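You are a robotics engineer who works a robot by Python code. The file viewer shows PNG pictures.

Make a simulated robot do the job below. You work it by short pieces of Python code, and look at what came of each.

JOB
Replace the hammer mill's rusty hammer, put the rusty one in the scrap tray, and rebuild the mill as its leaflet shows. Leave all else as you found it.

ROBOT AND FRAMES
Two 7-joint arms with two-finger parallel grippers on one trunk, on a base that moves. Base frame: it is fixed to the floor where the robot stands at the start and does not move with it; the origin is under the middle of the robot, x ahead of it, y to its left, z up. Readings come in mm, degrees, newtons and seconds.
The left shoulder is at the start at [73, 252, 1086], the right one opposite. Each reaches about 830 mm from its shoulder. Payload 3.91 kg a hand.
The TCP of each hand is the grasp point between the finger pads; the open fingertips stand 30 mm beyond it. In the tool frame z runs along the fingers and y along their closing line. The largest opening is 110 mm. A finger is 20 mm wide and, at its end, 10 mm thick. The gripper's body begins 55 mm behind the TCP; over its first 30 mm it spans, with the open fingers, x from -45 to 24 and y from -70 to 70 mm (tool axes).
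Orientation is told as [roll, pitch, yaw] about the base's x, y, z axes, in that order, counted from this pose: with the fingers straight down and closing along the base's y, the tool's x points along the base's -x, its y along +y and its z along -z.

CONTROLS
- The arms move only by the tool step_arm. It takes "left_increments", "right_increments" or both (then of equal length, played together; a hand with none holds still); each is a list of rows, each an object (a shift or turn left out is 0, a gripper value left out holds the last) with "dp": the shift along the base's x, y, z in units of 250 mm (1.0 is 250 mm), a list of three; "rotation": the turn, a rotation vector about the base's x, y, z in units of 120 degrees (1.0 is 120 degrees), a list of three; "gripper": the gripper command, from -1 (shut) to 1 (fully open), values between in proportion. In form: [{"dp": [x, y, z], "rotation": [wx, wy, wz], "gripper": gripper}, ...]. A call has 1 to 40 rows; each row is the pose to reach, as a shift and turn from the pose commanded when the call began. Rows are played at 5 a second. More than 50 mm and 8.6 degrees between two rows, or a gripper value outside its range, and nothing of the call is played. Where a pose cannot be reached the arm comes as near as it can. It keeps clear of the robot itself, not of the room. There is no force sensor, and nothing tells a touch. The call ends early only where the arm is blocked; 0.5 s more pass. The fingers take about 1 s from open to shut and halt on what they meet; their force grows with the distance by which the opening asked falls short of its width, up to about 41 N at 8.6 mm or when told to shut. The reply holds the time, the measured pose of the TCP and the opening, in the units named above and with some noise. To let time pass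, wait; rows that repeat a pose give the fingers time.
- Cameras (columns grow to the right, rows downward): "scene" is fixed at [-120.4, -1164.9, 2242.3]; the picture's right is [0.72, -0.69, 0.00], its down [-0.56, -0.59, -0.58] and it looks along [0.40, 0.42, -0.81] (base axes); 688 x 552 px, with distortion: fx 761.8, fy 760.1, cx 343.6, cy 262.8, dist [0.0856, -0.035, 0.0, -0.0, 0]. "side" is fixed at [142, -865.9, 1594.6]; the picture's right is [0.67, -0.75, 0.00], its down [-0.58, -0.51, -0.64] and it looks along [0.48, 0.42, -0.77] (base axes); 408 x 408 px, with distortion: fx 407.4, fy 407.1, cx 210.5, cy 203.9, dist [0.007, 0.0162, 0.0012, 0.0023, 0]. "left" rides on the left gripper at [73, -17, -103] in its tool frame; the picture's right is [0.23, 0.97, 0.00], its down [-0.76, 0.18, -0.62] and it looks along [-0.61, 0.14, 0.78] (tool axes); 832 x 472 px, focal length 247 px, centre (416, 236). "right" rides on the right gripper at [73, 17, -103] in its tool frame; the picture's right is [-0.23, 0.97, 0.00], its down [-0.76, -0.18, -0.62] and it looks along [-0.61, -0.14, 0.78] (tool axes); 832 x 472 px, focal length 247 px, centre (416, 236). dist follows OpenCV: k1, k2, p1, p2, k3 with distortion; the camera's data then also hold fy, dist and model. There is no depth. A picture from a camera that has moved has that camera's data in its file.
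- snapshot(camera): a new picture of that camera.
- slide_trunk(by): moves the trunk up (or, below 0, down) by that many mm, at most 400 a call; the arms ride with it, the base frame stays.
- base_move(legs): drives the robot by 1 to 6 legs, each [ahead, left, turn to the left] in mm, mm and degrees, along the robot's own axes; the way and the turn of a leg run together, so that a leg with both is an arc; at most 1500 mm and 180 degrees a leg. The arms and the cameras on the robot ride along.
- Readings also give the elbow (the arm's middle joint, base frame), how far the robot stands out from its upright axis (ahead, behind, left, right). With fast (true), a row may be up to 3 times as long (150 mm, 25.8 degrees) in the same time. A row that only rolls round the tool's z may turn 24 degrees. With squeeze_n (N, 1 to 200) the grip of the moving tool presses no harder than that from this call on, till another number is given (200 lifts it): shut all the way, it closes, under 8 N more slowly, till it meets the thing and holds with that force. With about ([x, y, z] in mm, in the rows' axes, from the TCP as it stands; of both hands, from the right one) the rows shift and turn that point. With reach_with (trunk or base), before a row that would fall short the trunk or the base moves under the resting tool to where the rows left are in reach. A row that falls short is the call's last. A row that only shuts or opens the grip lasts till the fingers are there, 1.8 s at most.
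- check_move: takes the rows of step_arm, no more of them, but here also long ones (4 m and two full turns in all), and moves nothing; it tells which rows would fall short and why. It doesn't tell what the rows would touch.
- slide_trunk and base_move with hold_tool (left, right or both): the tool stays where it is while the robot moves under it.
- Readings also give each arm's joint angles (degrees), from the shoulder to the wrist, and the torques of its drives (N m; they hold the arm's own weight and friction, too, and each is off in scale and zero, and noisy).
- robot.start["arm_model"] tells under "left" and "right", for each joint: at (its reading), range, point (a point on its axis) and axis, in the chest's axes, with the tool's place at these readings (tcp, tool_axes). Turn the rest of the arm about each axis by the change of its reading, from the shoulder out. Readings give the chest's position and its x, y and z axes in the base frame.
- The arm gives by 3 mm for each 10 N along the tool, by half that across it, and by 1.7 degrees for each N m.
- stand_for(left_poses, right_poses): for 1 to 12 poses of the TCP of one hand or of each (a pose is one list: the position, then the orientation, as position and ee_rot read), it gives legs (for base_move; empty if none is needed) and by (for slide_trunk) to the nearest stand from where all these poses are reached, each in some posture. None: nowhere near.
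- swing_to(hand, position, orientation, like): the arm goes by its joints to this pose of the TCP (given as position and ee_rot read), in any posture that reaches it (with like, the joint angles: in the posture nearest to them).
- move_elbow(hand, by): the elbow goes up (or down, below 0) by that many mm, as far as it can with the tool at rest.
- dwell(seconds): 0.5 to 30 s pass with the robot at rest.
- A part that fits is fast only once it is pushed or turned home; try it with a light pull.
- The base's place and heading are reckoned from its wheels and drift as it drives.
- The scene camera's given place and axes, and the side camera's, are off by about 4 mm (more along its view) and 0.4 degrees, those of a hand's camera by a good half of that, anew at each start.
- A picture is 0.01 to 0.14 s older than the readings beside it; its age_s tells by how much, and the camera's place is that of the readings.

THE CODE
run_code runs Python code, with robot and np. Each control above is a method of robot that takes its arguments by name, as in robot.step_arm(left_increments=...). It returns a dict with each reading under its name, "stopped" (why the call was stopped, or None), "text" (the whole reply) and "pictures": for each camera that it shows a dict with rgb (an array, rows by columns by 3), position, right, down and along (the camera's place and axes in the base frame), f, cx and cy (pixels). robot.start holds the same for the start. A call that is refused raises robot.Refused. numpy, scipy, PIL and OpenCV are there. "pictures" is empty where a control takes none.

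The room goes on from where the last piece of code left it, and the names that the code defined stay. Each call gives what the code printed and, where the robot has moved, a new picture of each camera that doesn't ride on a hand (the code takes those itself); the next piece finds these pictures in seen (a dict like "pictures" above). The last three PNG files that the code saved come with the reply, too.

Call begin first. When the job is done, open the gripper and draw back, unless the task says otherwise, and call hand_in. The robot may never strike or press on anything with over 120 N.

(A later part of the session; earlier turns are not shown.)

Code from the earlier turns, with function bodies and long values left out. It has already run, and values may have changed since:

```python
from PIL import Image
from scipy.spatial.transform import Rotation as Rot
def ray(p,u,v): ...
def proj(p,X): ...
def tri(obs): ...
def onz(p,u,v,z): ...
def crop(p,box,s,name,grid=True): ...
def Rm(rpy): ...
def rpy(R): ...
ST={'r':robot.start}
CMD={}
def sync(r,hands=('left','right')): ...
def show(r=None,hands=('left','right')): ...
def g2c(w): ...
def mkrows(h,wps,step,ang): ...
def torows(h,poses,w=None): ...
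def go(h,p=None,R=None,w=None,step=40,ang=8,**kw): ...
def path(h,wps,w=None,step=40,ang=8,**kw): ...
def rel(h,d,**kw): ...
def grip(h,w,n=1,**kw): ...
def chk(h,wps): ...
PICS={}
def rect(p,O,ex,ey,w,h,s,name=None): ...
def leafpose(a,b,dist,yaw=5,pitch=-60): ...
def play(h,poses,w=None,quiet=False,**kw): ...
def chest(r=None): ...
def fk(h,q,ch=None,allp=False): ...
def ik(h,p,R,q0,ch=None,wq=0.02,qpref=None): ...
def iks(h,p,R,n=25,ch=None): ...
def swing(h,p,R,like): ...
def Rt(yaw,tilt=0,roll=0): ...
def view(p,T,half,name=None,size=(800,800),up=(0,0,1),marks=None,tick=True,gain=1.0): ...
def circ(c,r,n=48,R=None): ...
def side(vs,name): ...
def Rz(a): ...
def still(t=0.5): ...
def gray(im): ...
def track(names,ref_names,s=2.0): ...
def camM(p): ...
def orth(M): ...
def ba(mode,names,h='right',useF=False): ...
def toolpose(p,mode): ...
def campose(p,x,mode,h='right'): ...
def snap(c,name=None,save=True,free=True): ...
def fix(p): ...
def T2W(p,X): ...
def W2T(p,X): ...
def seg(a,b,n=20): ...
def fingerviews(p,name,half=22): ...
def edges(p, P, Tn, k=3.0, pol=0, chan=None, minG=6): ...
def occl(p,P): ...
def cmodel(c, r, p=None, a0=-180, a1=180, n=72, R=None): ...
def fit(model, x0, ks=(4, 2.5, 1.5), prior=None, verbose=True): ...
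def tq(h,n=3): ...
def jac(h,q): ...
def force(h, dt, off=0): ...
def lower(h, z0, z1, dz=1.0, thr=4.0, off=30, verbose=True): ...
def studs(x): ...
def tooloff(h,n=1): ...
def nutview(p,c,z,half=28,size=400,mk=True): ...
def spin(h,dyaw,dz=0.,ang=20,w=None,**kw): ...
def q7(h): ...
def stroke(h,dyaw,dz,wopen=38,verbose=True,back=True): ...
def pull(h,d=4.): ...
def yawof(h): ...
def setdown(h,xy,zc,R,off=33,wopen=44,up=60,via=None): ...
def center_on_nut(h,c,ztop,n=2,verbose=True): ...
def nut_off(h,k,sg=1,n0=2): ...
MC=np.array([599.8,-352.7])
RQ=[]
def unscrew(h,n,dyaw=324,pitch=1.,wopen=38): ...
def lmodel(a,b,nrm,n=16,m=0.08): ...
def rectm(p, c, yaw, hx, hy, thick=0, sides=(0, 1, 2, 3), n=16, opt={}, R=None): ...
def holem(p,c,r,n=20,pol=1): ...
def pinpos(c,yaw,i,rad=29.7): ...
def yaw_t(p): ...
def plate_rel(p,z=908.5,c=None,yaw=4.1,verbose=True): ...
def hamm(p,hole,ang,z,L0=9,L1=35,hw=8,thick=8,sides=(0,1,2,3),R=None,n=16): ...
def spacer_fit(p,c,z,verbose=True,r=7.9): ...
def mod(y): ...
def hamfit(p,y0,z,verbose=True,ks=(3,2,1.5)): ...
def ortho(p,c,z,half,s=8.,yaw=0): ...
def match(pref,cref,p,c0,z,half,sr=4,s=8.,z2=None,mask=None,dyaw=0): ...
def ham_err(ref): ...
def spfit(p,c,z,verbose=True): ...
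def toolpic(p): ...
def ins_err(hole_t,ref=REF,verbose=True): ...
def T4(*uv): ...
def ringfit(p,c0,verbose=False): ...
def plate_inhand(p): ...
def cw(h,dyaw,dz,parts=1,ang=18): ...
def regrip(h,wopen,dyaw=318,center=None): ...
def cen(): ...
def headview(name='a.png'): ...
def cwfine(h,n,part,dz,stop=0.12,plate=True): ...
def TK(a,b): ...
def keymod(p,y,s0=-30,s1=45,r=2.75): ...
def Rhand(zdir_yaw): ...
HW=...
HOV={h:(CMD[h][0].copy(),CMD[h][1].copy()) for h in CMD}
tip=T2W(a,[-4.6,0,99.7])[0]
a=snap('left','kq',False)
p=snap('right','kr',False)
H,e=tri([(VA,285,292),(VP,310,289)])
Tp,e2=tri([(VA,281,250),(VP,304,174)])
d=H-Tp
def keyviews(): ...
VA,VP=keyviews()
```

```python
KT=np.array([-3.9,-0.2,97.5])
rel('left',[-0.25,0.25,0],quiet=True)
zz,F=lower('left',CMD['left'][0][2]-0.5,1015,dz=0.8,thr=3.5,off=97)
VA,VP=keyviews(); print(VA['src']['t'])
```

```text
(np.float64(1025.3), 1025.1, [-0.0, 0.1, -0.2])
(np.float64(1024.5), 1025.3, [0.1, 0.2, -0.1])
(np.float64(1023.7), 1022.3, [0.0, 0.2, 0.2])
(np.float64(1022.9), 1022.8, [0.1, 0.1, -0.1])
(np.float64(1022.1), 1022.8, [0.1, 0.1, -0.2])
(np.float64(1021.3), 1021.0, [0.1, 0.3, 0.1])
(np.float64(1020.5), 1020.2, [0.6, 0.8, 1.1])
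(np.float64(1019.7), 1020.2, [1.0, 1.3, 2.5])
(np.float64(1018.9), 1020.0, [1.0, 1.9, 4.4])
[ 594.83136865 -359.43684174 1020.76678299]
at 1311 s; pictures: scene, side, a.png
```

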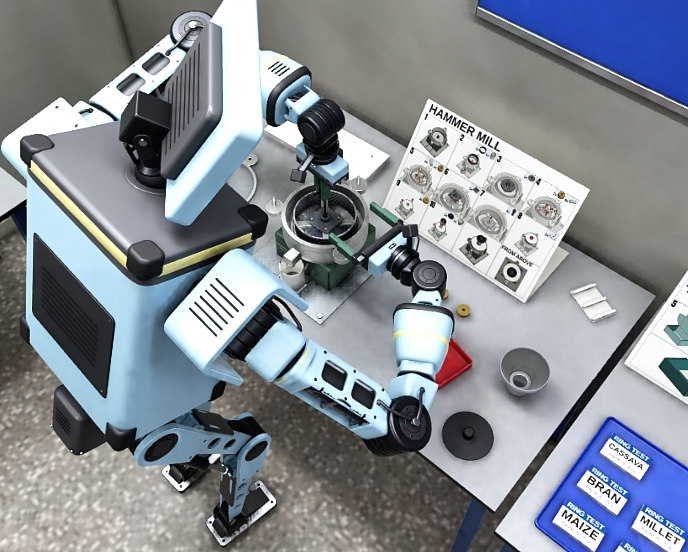

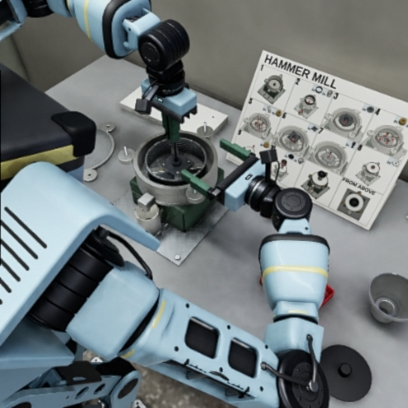

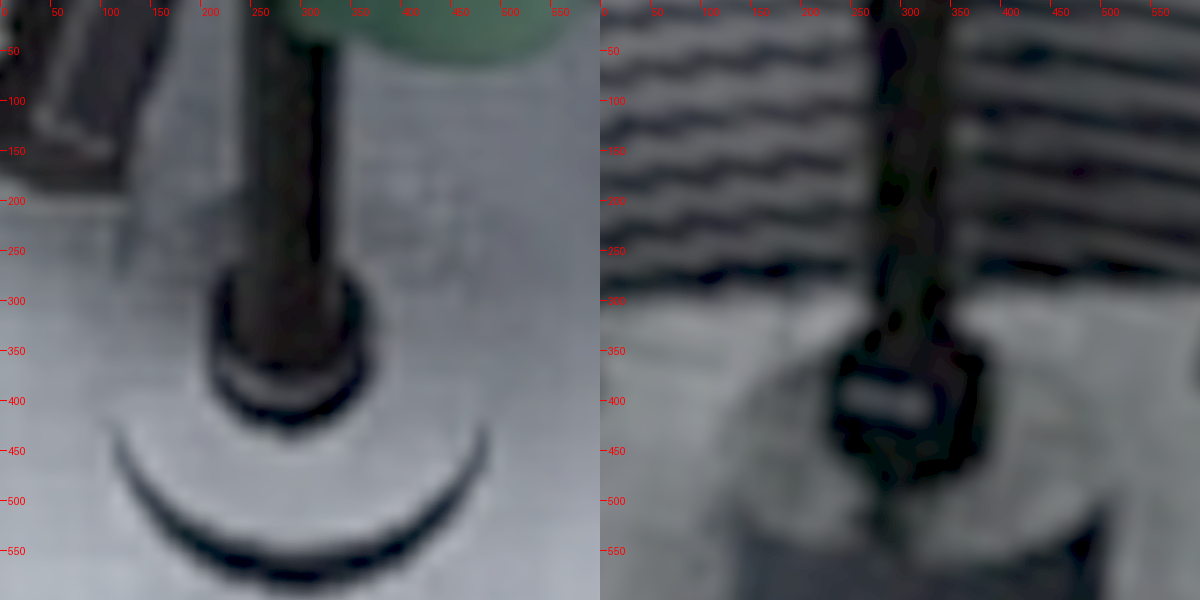

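```python
def kturn(d,dz=0,n=1):
    p,R=CMD['left']; piv=p+R@KT; ps=[]
    for i in range(1,n+1):
        R1=Rz(d*i/n)@R; ps.append((piv+[0,0,dz*i/n]-R1@KT,R1))
    return play('left',ps,quiet=True)
def kstate(t0):
    r=ST['r']; t=np.array(r['left_joint torques']); t2=tq('left',1); r=ST['r']
    lag=(rpy(Rm(r['left_ee_rot']))[2]-yawof('left')+180)%360-180
    s=dict(yaw=round(yawof('left'),1),lag=round(lag,1),z=r['left_position'][2],w=r['left_width'],T7=(round(t[6]-t0[6],2),round(t2[6]-t0[6],2)),F=force('left',(t+t2)/2-t0,97).round(1).tolist())
    print({k:(float(v) if isinstance(v,np.floating) else (tuple(map(float,v)) if k=='T7' else v)) for k,v in s.items()}); return s
rel('left',[0,0,0.8],quiet=True); t0=tq('left',4); rel('left',[0,0,-1.6],quiet=True); kstate(t0)
for i in range(13):
    kturn(-5); s=kstate(t0)
    if abs(s['T7'][1])>0.25 or s['z']<1018.6: break
VA,VP=keyviews()
```

```text
{'yaw': -0.0, 'lag': 0.0, 'z': 1020.0, 'w': 4.4, 'T7': (0.01, -0.02), 'F': [0.3, 0.8, 2.3]}
{'yaw': -5.0, 'lag': 0.4, 'z': 1020.0, 'w': 4.4, 'T7': (-0.08, -0.01), 'F': [-0.3, 0.9, 2.9]}
{'yaw': -10.0, 'lag': 0.1, 'z': 1020.0, 'w': 4.4, 'T7': (-0.09, -0.01), 'F': [-0.3, 0.9, 3.3]}
{'yaw': -15.0, 'lag': 0.0, 'z': 1020.3, 'w': 4.4, 'T7': (-0.08, -0.02), 'F': [-0.1, 0.7, 3.0]}
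{'yaw': -20.0, 'lag': 0.0, 'z': 1020.2, 'w': 4.4, 'T7': (-0.0, 0.03), 'F': [0.4, 0.4, 3.4]}
{'yaw': -25.0, 'lag': 0.0, 'z': 1019.4, 'w': 4.4, 'T7': (-0.04, 0.01), 'F': [0.2, 0.5, 3.0]}
{'yaw': -30.0, 'lag': -0.2, 'z': 1017.6, 'w': 4.5, 'T7': (-0.04, -0.04), 'F': [-0.1, 1.4, -0.6]}
at 1322 s; pictures: scene, side, a.png
```

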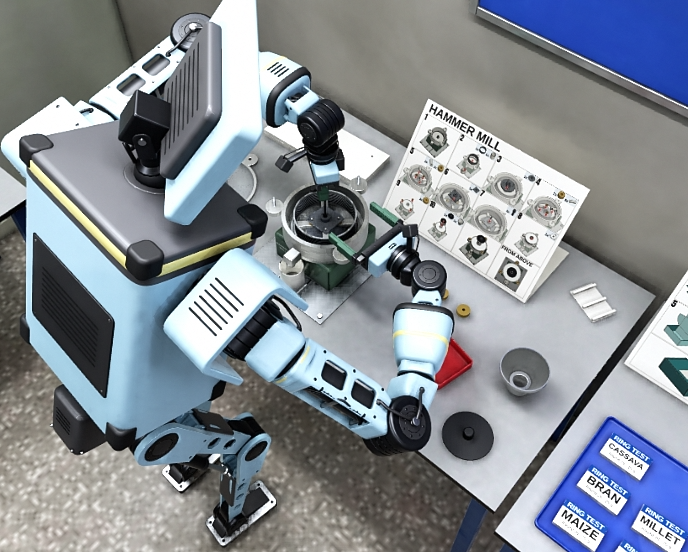

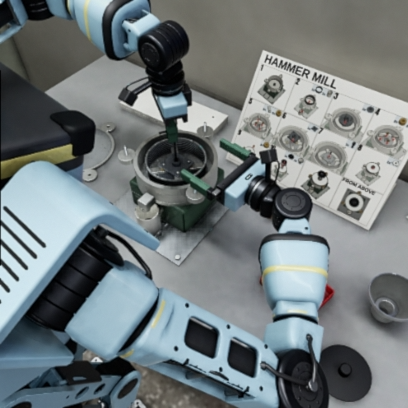

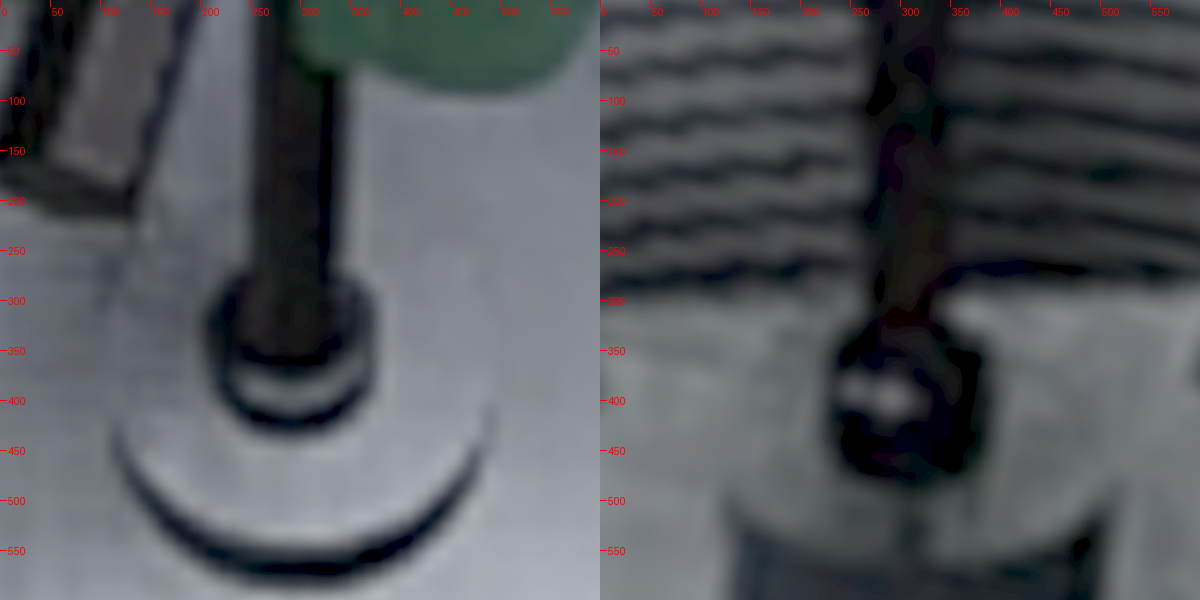

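```python
zz,F=lower('left',CMD['left'][0][2]-0.3,1011,dz=0.8,thr=3.5,off=97)
def plang():
    p=snap('left',save=False); y=fit(lambda y:rectm(p,[y[0],y[1],908.5],y[2],29.8,29.8,n=24),[599,-359.5,ST.get('pa',4.3)],ks=(4,3,2,1.5),verbose=False); ST['pa']=y[2]; return y.round(1)
print(plang())
for i in range(15):
    kturn(-2); s=kstate(t0); 
    if i%3==2: print(plang())
    if abs(s['T7'][1])>0.4: break
print(plang())
```

```text
(np.float64(1017.0), 1017.6, [-0.2, 0.7, 1.4])
(np.float64(1016.2), 1017.6, [-0.3, 1.0, 3.0])
(np.float64(1015.4), 1018.3, [-0.4, 1.4, 4.7])
[ 600.5 -359.     3.6]
{'yaw': -32.0, 'lag': 0.0, 'z': 1018.3, 'w': 4.5, 'T7': (-0.11, -0.04), 'F': [-0.2, 2.5, 3.7]}
{'yaw': -34.0, 'lag': 0.1, 'z': 1018.3, 'w': 4.5, 'T7': (-0.1, -0.04), 'F': [0.4, 1.7, 2.9]}
{'yaw': -36.0, 'lag': 0.2, 'z': 1018.0, 'w': 4.5, 'T7': (-0.06, -0.03), 'F': [0.2, 1.8, 3.3]}
[ 600.3 -358.5    3.6]
{'yaw': -38.0, 'lag': 0.3, 'z': 1018.0, 'w': 4.5, 'T7': (-0.09, -0.08), 'F': [-0.5, 2.8, 3.4]}
{'yaw': -40.0, 'lag': 0.7, 'z': 1018.0, 'w': 4.5, 'T7': (-0.17, -0.16), 'F': [-0.8, 2.8, 3.2]}
{'yaw': -42.0, 'lag': 0.8, 'z': 1017.2, 'w': 4.5, 'T7': (-0.43, -0.33), 'F': [-0.6, 3.2, 3.6]}
[ 599.9 -358.     3.7]
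{'yaw': -44.0, 'lag': 0.7, 'z': 1017.2, 'w': 4.5, 'T7': (-0.38, -0.35), 'F': [-0.7, 3.3, 3.3]}
{'yaw': -46.0, 'lag': 0.5, 'z': 1017.7, 'w': 4.5, 'T7': (-0.42, -0.36), 'F': [-0.4, 2.6, 3.1]}
{'yaw': -48.0, 'lag': 0.8, 'z': 1017.8, 'w': 4.5, 'T7': (-0.46, -0.41), 'F': [-0.3, 3.6, 3.1]}
[ 599.2 -358.1    3.6]
[ 599.2 -358.1    3.6]
at 1335 s; pictures: scene, side
```

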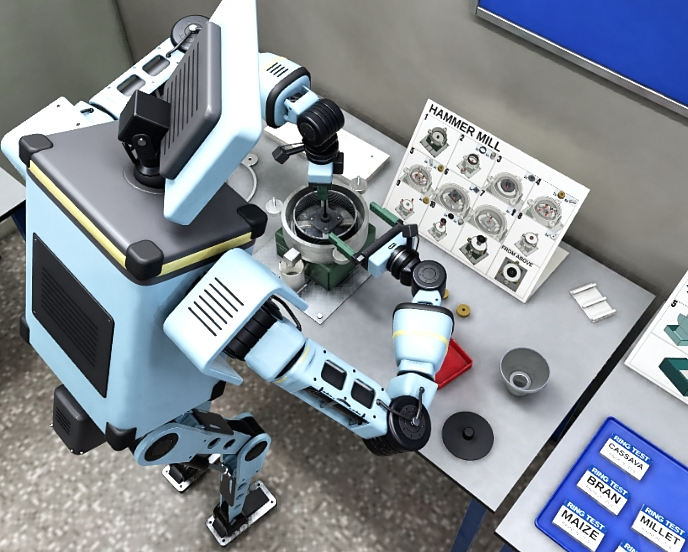

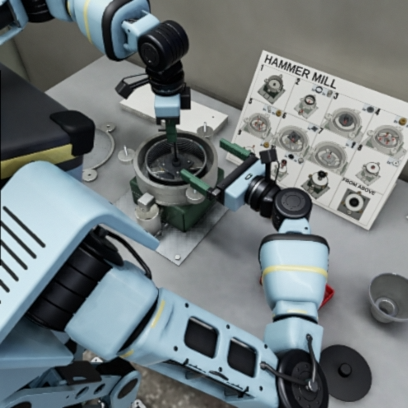

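```python
a=snap('left',save=False)
for i in range(10):
    kturn(-2); s=kstate(t0)
    if abs(s['T7'][1])>0.6 or s['w']>5.3: break
b=snap('left',save=False); print(plang())
side([view(toolpic(q),[5,0,40],30,size=(450,600),gain=1.8,up=(0,0,-1)) for q in(PICS['kq'],a,b)],'a.png')
```

```text
{'yaw': -50.0, 'lag': 0.7, 'z': 1017.8, 'w': 4.5, 'T7': (-0.43, -0.33), 'F': [-0.7, 3.3, 3.5]}
{'yaw': -52.0, 'lag': 0.6, 'z': 1016.6, 'w': 4.5, 'T7': (-0.45, -0.33), 'F': [-0.7, 2.9, 2.0]}
{'yaw': -54.0, 'lag': 0.7, 'z': 1017.3, 'w': 4.5, 'T7': (-0.48, -0.34), 'F': [-0.2, 2.6, 3.5]}
{'yaw': -56.0, 'lag': 0.7, 'z': 1018.1, 'w': 4.5, 'T7': (-0.5, -0.37), 'F': [-0.2, 3.5, 3.7]}
{'yaw': -58.0, 'lag': 0.8, 'z': 1018.1, 'w': 4.5, 'T7': (-0.48, -0.34), 'F': [-0.6, 3.0, 3.6]}
{'yaw': -60.0, 'lag': 0.8, 'z': 1018.0, 'w': 4.5, 'T7': (-0.49, -0.28), 'F': [0.1, 2.2, 3.4]}
{'yaw': -62.0, 'lag': 0.6, 'z': 1018.0, 'w': 4.5, 'T7': (-0.51, -0.38), 'F': [-0.6, 2.8, 3.2]}
{'yaw': -64.0, 'lag': 0.6, 'z': 1018.0, 'w': 4.5, 'T7': (-0.51, -0.39), 'F': [-0.2, 3.1, 3.4]}
{'yaw': -66.0, 'lag': 0.6, 'z': 1018.0, 'w': 4.5, 'T7': (-0.55, -0.39), 'F': [-0.8, 3.3, 3.4]}
{'yaw': -68.0, 'lag': 0.9, 'z': 1018.0, 'w': 4.5, 'T7': (-0.5, -0.4), 'F': [0.5, 3.0, 3.2]}
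[ 599.  -357.7    3.4]
at 1345 s; pictures: scene, side, a.png
```

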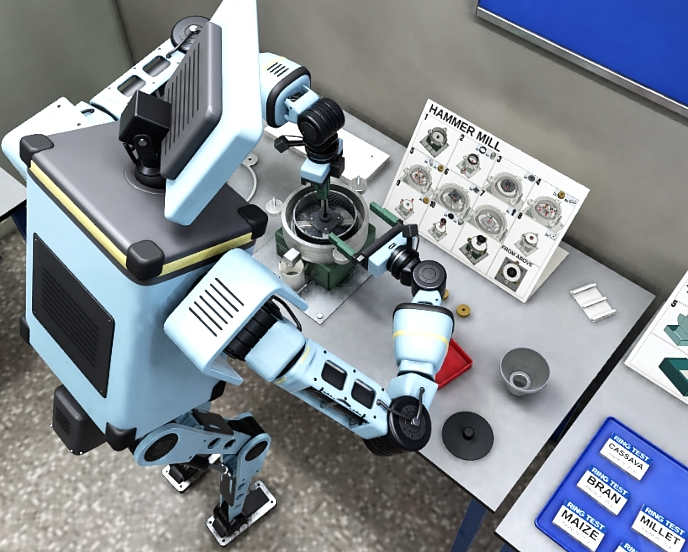

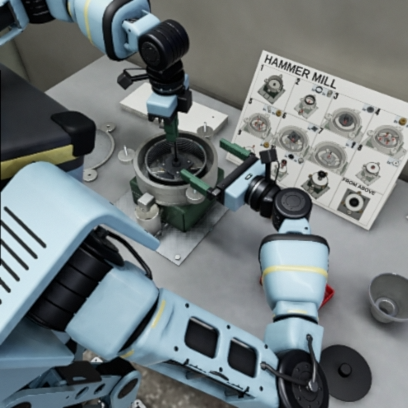

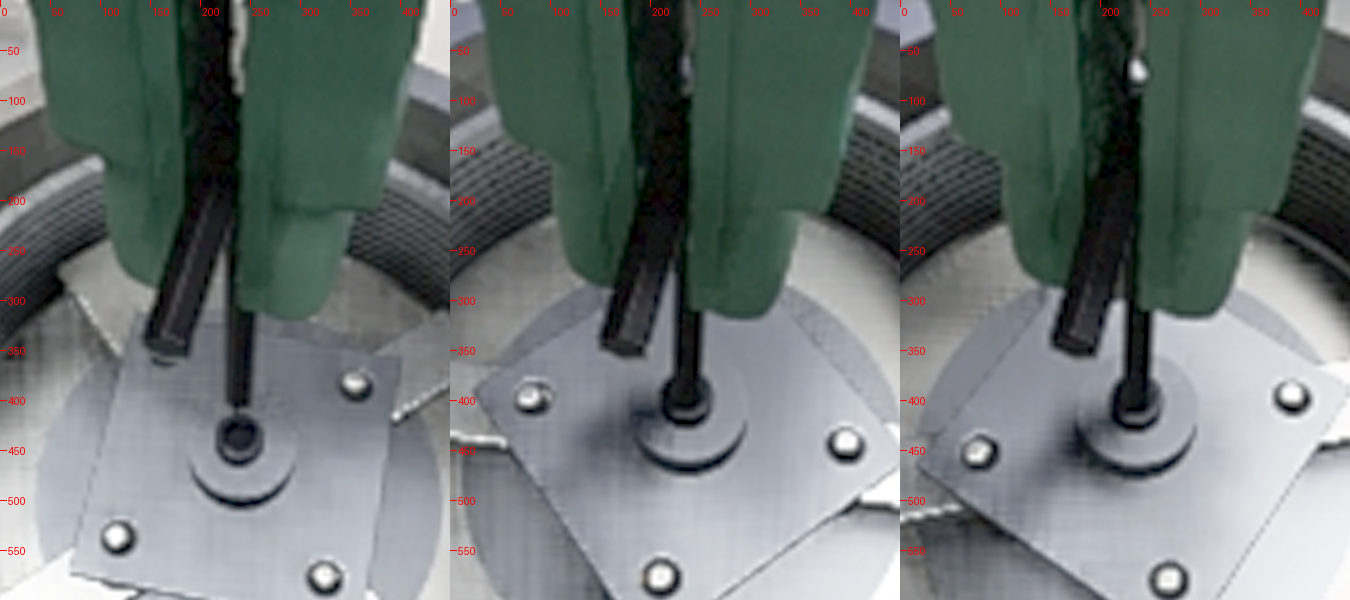

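```python
for i in range(10):
    kturn(3); s=kstate(t0)
print('forward')
for i in range(12):
    kturn(-3); s=kstate(t0)
    if abs(s['T7'][0])>0.7 or s['w']>5.3: break
print(plang())
```

```text
{'yaw': -65.0, 'lag': 0.0, 'z': 1017.3, 'w': 4.5, 'T7': (-0.05, -0.13), 'F': [0.4, 1.8, 3.0]}
{'yaw': -62.0, 'lag': 0.1, 'z': 1017.3, 'w': 4.4, 'T7': (0.04, 0.02), 'F': [-0.0, 1.4, 2.9]}
{'yaw': -59.0, 'lag': 0.1, 'z': 1017.3, 'w': 4.5, 'T7': (0.04, 0.03), 'F': [0.0, 1.8, 3.0]}
{'yaw': -56.0, 'lag': 0.1, 'z': 1017.1, 'w': 4.5, 'T7': (0.05, -0.0), 'F': [-0.4, 1.1, 2.8]}
{'yaw': -53.0, 'lag': 0.1, 'z': 1017.1, 'w': 4.5, 'T7': (0.08, 0.03), 'F': [-0.2, 1.3, 2.8]}
{'yaw': -50.0, 'lag': -0.1, 'z': 1017.1, 'w': 4.5, 'T7': (0.22, 0.24), 'F': [0.4, 0.8, 2.6]}
{'yaw': -47.0, 'lag': -0.3, 'z': 1017.1, 'w': 4.5, 'T7': (0.4, 0.25), 'F': [0.9, 0.8, 2.5]}
{'yaw': -44.0, 'lag': -0.5, 'z': 1017.1, 'w': 4.5, 'T7': (0.35, 0.27), 'F': [1.6, -0.0, 2.1]}
{'yaw': -41.0, 'lag': -0.1, 'z': 1017.1, 'w': 4.5, 'T7': (0.35, 0.23), 'F': [1.3, 0.9, 2.7]}
{'yaw': -38.0, 'lag': -0.3, 'z': 1017.0, 'w': 4.5, 'T7': (0.17, 0.24), 'F': [1.7, 0.4, 2.8]}
forward
{'yaw': -41.0, 'lag': 0.4, 'z': 1017.0, 'w': 4.5, 'T7': (-0.0, -0.02), 'F': [1.3, 0.4, 2.5]}
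{'yaw': -44.0, 'lag': 0.2, 'z': 1017.0, 'w': 4.5, 'T7': (-0.04, -0.02), 'F': [1.3, 0.5, 2.2]}
{'yaw': -47.0, 'lag': 0.1, 'z': 1016.7, 'w': 4.5, 'T7': (-0.1, -0.07), 'F': [0.5, 1.7, 2.7]}
{'yaw': -50.0, 'lag': 0.1, 'z': 1016.7, 'w': 4.5, 'T7': (-0.09, -0.03), 'F': [0.0, 2.1, 2.8]}
{'yaw': -53.0, 'lag': 0.6, 'z': 1016.6, 'w': 4.5, 'T7': (-0.24, -0.17), 'F': [1.0, 1.7, 2.8]}
{'yaw': -56.0, 'lag': 0.7, 'z': 1016.6, 'w': 4.5, 'T7': (-0.47, -0.36), 'F': [0.8, 2.1, 3.1]}
{'yaw': -59.0, 'lag': 0.8, 'z': 1016.6, 'w': 4.5, 'T7': (-0.47, -0.37), 'F': [0.6, 3.0, 3.0]}
{'yaw': -62.0, 'lag': 0.8, 'z': 1017.2, 'w': 4.5, 'T7': (-0.5, -0.4), 'F': [0.0, 2.3, 1.2]}
{'yaw': -65.0, 'lag': 0.7, 'z': 1017.2, 'w': 4.5, 'T7': (-0.56, -0.37), 'F': [0.5, 1.5, 1.1]}
{'yaw': -68.0, 'lag': 0.5, 'z': 1018.7, 'w': 4.6, 'T7': (-0.56, -0.42), 'F': [0.1, 1.6, 1.3]}
{'yaw': -71.0, 'lag': 0.9, 'z': 1018.7, 'w': 4.6, 'T7': (-0.53, -0.45), 'F': [0.6, 1.9, 1.6]}
{'yaw': -74.0, 'lag': 0.7, 'z': 1018.7, 'w': 4.6, 'T7': (-0.56, -0.41), 'F': [0.9, 2.2, 3.2]}
[ 598.9 -357.9    3.6]
at 1367 s; pictures: scene, side
```

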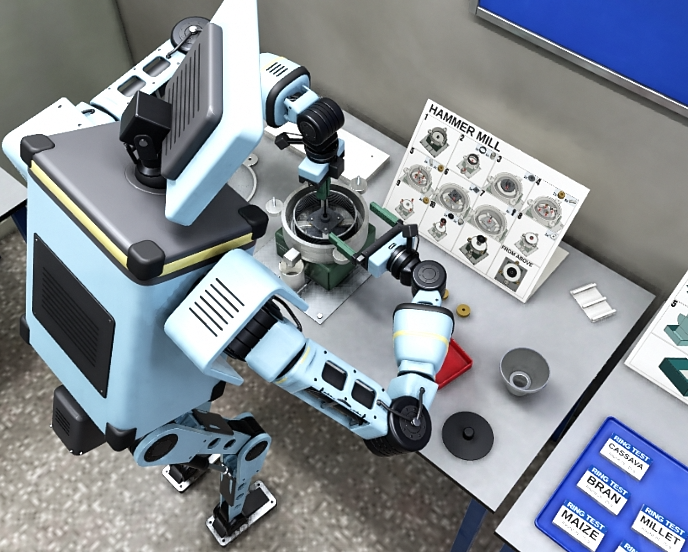

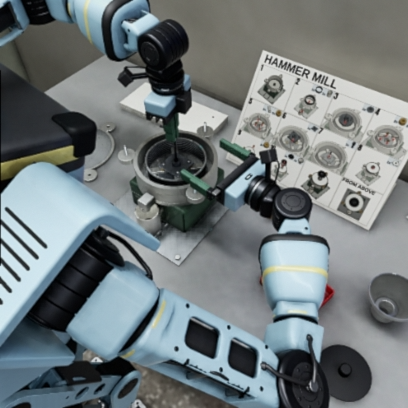

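```python
for i in range(8):
    kturn(-3,-0.05); s=kstate(t0)
    if abs(s['T7'][0])>0.68 or s['w']>5.3: break
print(plang())
```

```text
{'yaw': -77.0, 'lag': 1.1, 'z': 1018.7, 'w': 4.6, 'T7': (-0.57, -0.53), 'F': [0.7, 1.9, 3.1]}
{'yaw': -80.0, 'lag': 0.7, 'z': 1018.0, 'w': 4.6, 'T7': (-0.64, -0.46), 'F': [0.5, 1.1, 2.6]}
{'yaw': -83.0, 'lag': 0.9, 'z': 1018.0, 'w': 4.6, 'T7': (-0.59, -0.51), 'F': [0.8, 2.7, 3.0]}
{'yaw': -86.0, 'lag': 0.6, 'z': 1017.9, 'w': 4.6, 'T7': (-0.62, -0.41), 'F': [0.4, 1.6, 2.9]}
{'yaw': -89.0, 'lag': 0.7, 'z': 1017.9, 'w': 4.6, 'T7': (-0.65, -0.5), 'F': [0.8, 2.1, 1.6]}
{'yaw': -92.0, 'lag': 0.9, 'z': 1018.2, 'w': 4.6, 'T7': (-0.59, -0.49), 'F': [0.8, 1.5, 1.3]}
{'yaw': -95.0, 'lag': 0.8, 'z': 1018.2, 'w': 4.6, 'T7': (-0.65, -0.59), 'F': [1.3, 2.3, 2.4]}
{'yaw': -98.0, 'lag': 0.7, 'z': 1018.2, 'w': 4.7, 'T7': (-0.66, -0.55), 'F': [1.0, 2.6, 2.6]}
[ 599.9 -357.4    4. ]
at 1375 s; pictures: scene, side
```

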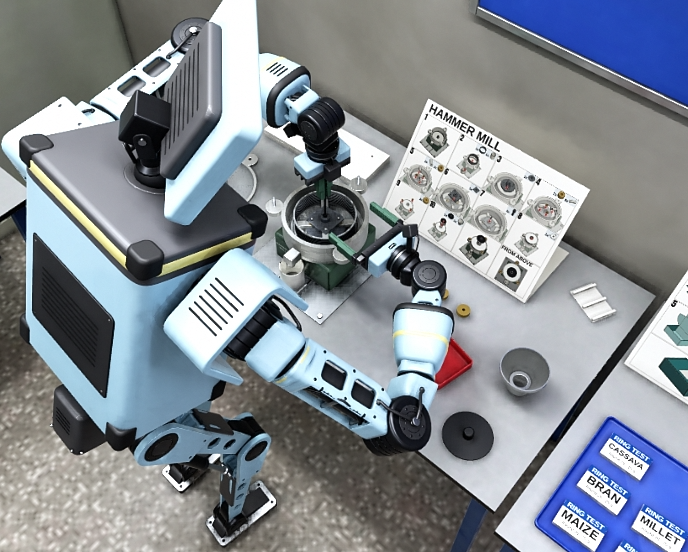

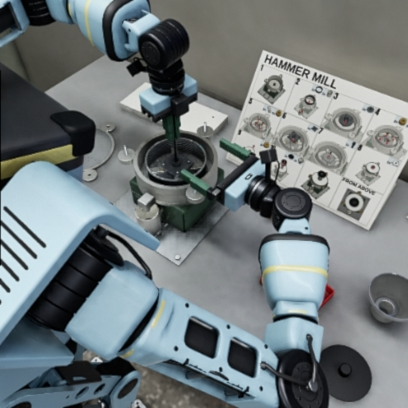

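```python
kturn(9,0,3); kstate(t0); KEYIN=(CMD['left'][0].copy(),CMD['left'][1].copy())
rel('left',[0,0,3],step=1.5,quiet=True)
for i in range(3): print(pull('left',3))
rel('left',[0,0,70],step=10,quiet=True); go('left',[590,-100,1150],Rt(-60,0),step=25,quiet=True)
path('right',[([570,-540,1050],None),HW[3],HW[2],HW[1]],step=25,ang=6,w=50)
go('right',[599,-360,1050],Rt(-60,0),step=25,quiet=True); go('right',None,Rt(-90.5,0),quiet=True)
go('right',[599,-360,965],step=10); RZ=[]
for i,d in enumerate((0,90,90,90)):
    if d: spin('right',d,quiet=True)
    still(); RZ.append(snap('right',f'rz{i}',False))
spin('right',-90,quiet=True)
def headh(ps,c0):
    # boss: near-side top edge and sides; head: outer silhouette of the top rim (far side)
    out=[]
    for p in ps:
        b=fit(lambda y:[(p,*cmodel([y[0],y[1],918],11,p,110,250,n=40),dict(pol=-1))],c0,ks=(4,2,1.5),verbose=False)
        h=fit(lambda y:[(p,*cmodel([y[0],y[1],924],5,p,-85,85,n=30),dict(pol=1))],b,ks=(2,1.5,1.5),verbose=False)
        d=np.array([*b,918])-p['position']; u=d[:2]/np.linalg.norm(d[:2]); out.append([(h-b)@u/(np.linalg.norm(d[:2])/-d[2]),*b])
    return np.array(out).round(2)
A=headh(RQ,MC); B=headh(RZ,[599.3,-359]); print(A,B,A[:,0].mean(),B[:,0].mean())
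I=Image.new('RGB',(1400,700))
for i in range(4):
    I.paste(view(RQ[i],[*A[i,1:],920],14,size=(350,350),gain=1.8)['img'],(350*i,0)); I.paste(view(RZ[i],[*B[i,1:],920],14,size=(350,350),gain=1.8)['img'],(350*i,350))
I.save('a.png')
```

```text
{'yaw': -89.0, 'lag': -0.1, 'z': 1018.6, 'w': 4.3, 'T7': (0.1, 0.02), 'F': [0.7, 0.6, 1.8]}
(2.7, np.float64(1.7))
(3.6, np.float64(-2.0))
(1.1, np.float64(-0.4))
right [581.9, -588.3, 1079.2] [0.0, 10.1, -55.2] w 50.4 err [ 1.9  1.7 -0.8] [ 0.1  0.1 -0.2] q [100, 53, -64, 113, 101, -105, 117]
right [600.5, -358.6, 966.4] [0.0, 0.1, -90.5] w 50.4 err [1.5 1.4 1.4] [ 0.1 -0.  -0. ] q [94, 14, -77, 99, 75, -101, 171]
[[  -1.04  599.41 -352.87]
 [  -0.74  600.25 -352.84]
 [  -1.19  600.16 -352.48]
 [  -1.63  599.43 -352.91]] [[   0.29  600.43 -359.56]
 [   0.    601.01 -359.48]
 [   0.34  600.97 -358.81]
 [  -1.37  599.78 -358.75]] -1.15 -0.18500000000000003
at 1406 s; pictures: scene, side, a.png
```

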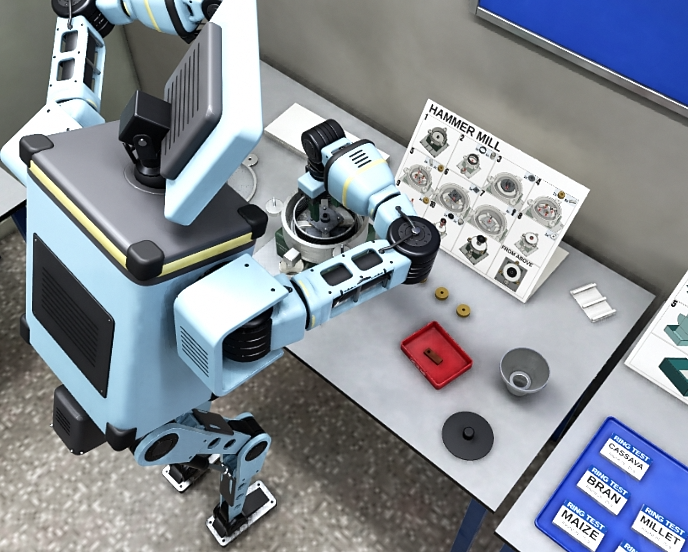

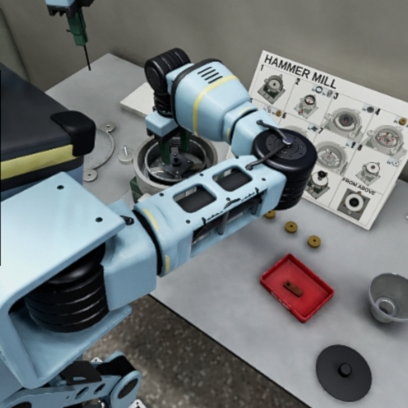

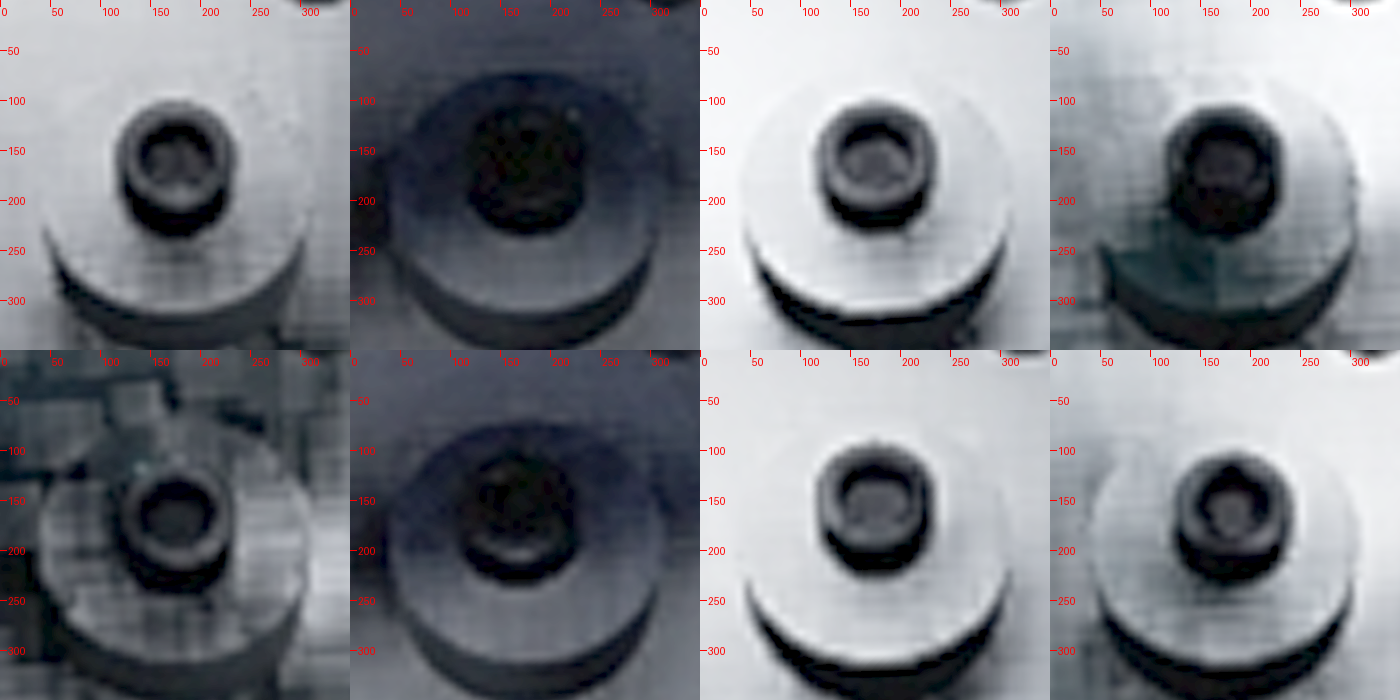

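```python
rel('right',[0,0,85],step=15,quiet=True)
path('right',[([580,-600,1080],Rt(20,0)),HW[1],HW[2],([565,-580,1055],Rt(-90,-65)),(HOV['right'][0]+[0,-60,0],HOV['right'][1])],step=25,ang=6,w=24)
path('left',[([560,-300,1150],Rt(-20,0)),(HOV['left'][0]+[0,0,20],HOV['left'][1]),(HOV['left'][0],None)],step=25); still()
a=snap('left',save=False); p=snap('right',save=False)
side([view(toolpic(q),[20,0,83],70,size=(600,700),gain=1.3,up=(1,0,0)) for q in(PICS['kp'],p)],'a.png')
side([view(toolpic(q),[0,0,60],35,size=(500,600),gain=1.6,up=(0,0,-1)) for q in(PICS['ko'],a)],'b.png')
```

```text
right [559.8, -571.5, 1040.7] [-13.3, 90.0, -103.2] w 24.5 err [-0.2  1.9  0.7] [ 0.  -0.   0.1] q [54, 70, -49, 109, 164, -57, 81]
left [556.9, -489.8, 1100.6] [-0.2, -0.3, 0.0] w 4.3 err [0.6 2.6 0.1] [-0.2 -0.3 -0. ] q [131, -10, -97, 78, 113, -84, 86]
at 1421 s; pictures: scene, side, a.png, b.png
```

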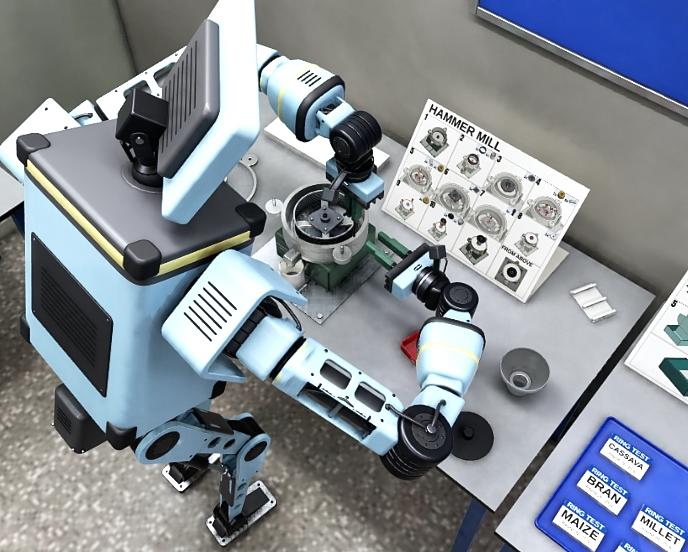

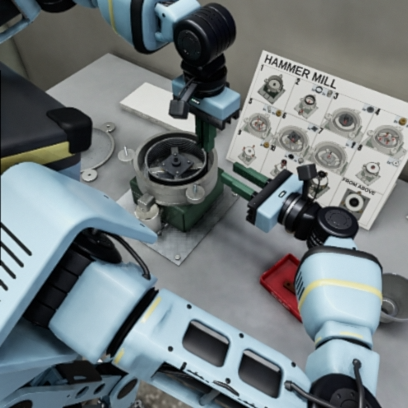

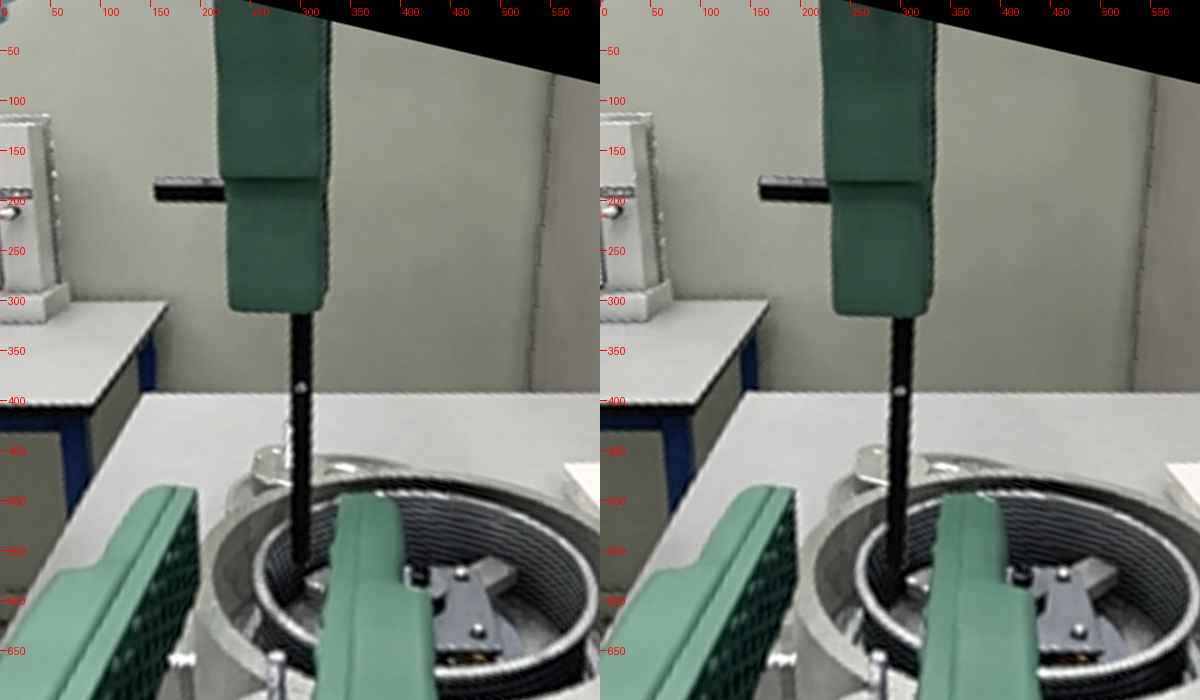

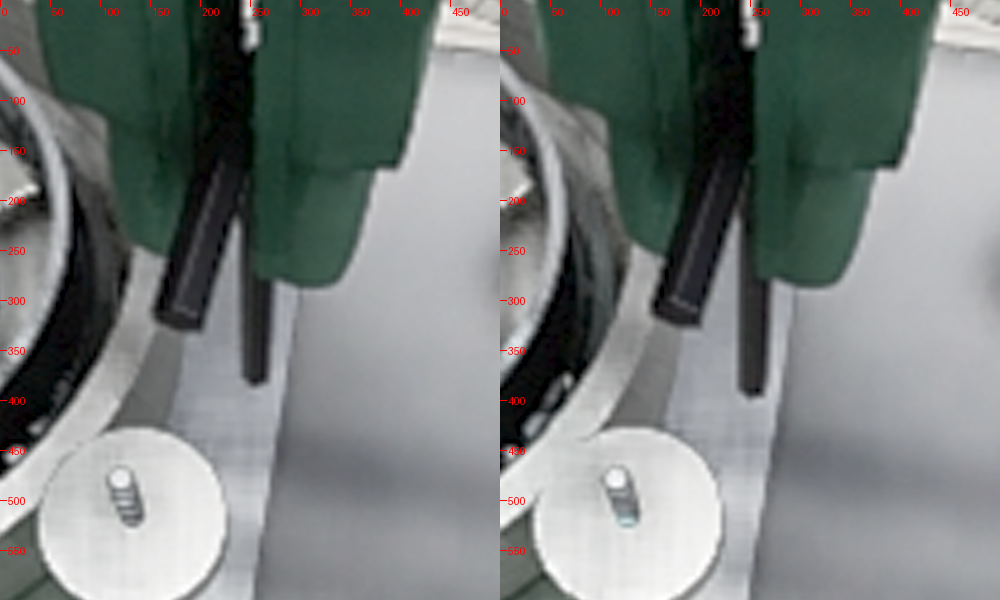

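```python
p0,R0=CMD['left']; piv=np.array([562,-490,1062.]); Q=Rot.from_euler('y',-1.1,degrees=True).as_matrix()
go('left',piv+Q@(p0-piv),Q@R0,quiet=True)
go('right',HOV['right'][0]+[0,-1.2,0],step=8); still(); a=snap('left',save=False); p=snap('right',save=False)
side([view(toolpic(q),[15,-5,23],60,size=(600,700),gain=1.4,up=(1,0,0)) for q in(PICS['kn'],p)],'a.png')
side([view(toolpic(q),[0,0,60],35,size=(500,600),gain=1.6,up=(0,0,-1)) for q in(PICS['km'],a)],'b.png')
```

```text
right [560.6, -512.9, 1040.3] [-9.6, 89.8, -99.6] w 24.5 err [0.6 1.7 0.3] [-0.2  0.   0. ] q [45, 58, -37, 113, 147, -52, 95]
at 1424 s; pictures: scene, side, a.png, b.png
```

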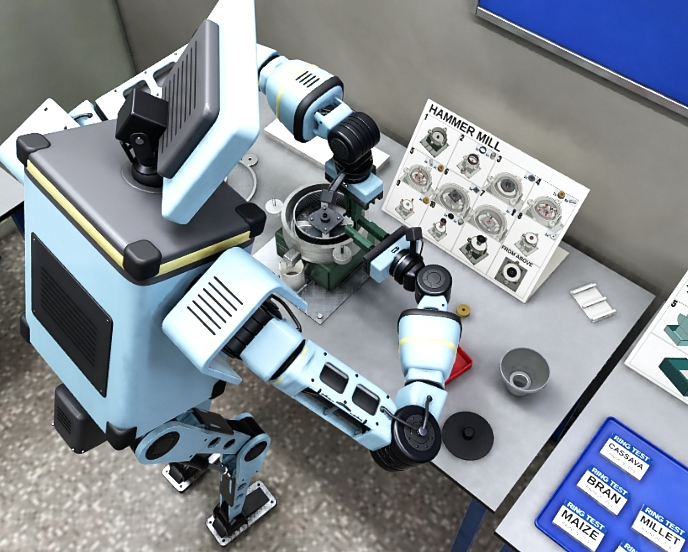

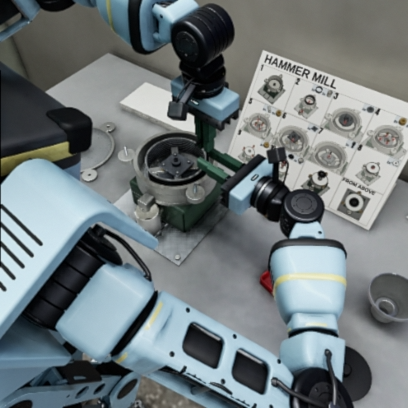

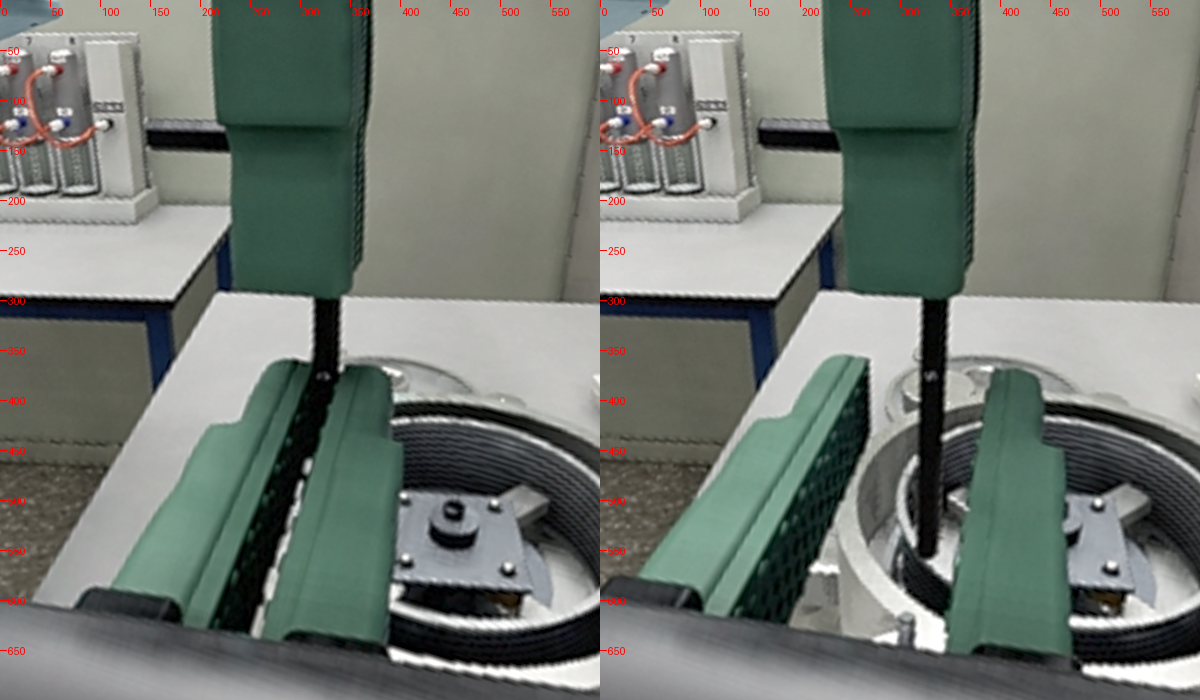

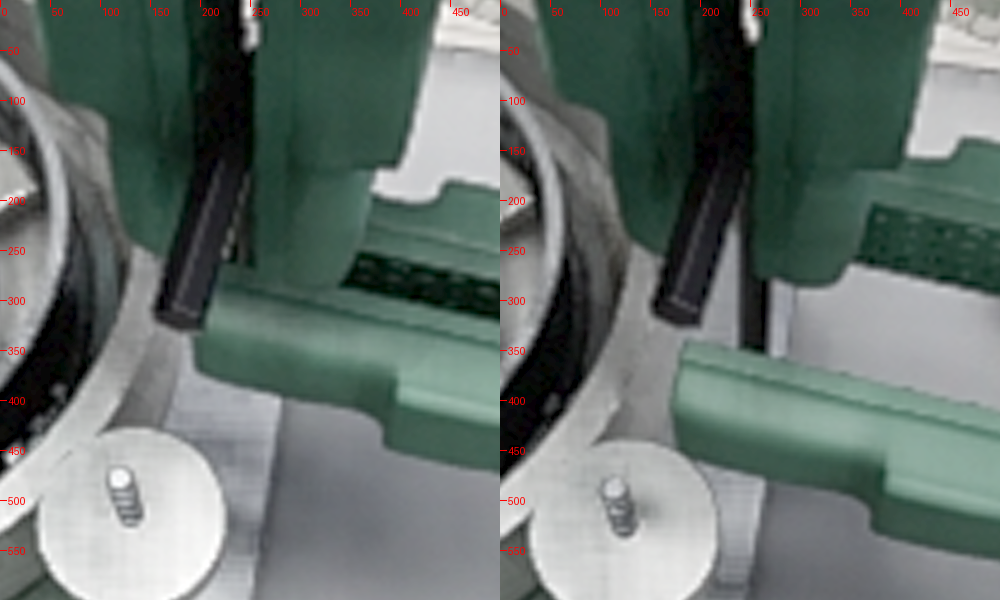

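```python
rel('right',[1.5,0,0],quiet=True)
grip('right',0,squeeze_n=25); grip('left',24); rel('left',[0,0,60],step=8,quiet=True); still(); p=snap('right','ks',False)
go('left',[540,-50,1170],Rt(-30,0),step=25,quiet=True)
side([view(toolpic(q),[12,-5,23],60,size=(650,700),gain=1.3,up=(0,0,-1)) for q in(PICS['ki'],p)],'a.png')
```

```text
right [561.8, -513.3, 1040.0] [-55.9, 89.9, -145.9] w 4.4 err [0.3 1.3 0. ] [-0.1  0.1 -0. ] q [45, 58, -38, 112, 147, -52, 95]
left [556.6, -490.4, 1101.1] [-0.1, -1.3, 0.0] w 24.3 err [1.  2.  0.7] [-0.1 -0.2 -0. ] q [131, -10, -98, 79, 112, -83, 87]
at 1433 s; pictures: scene, side, a.png
```

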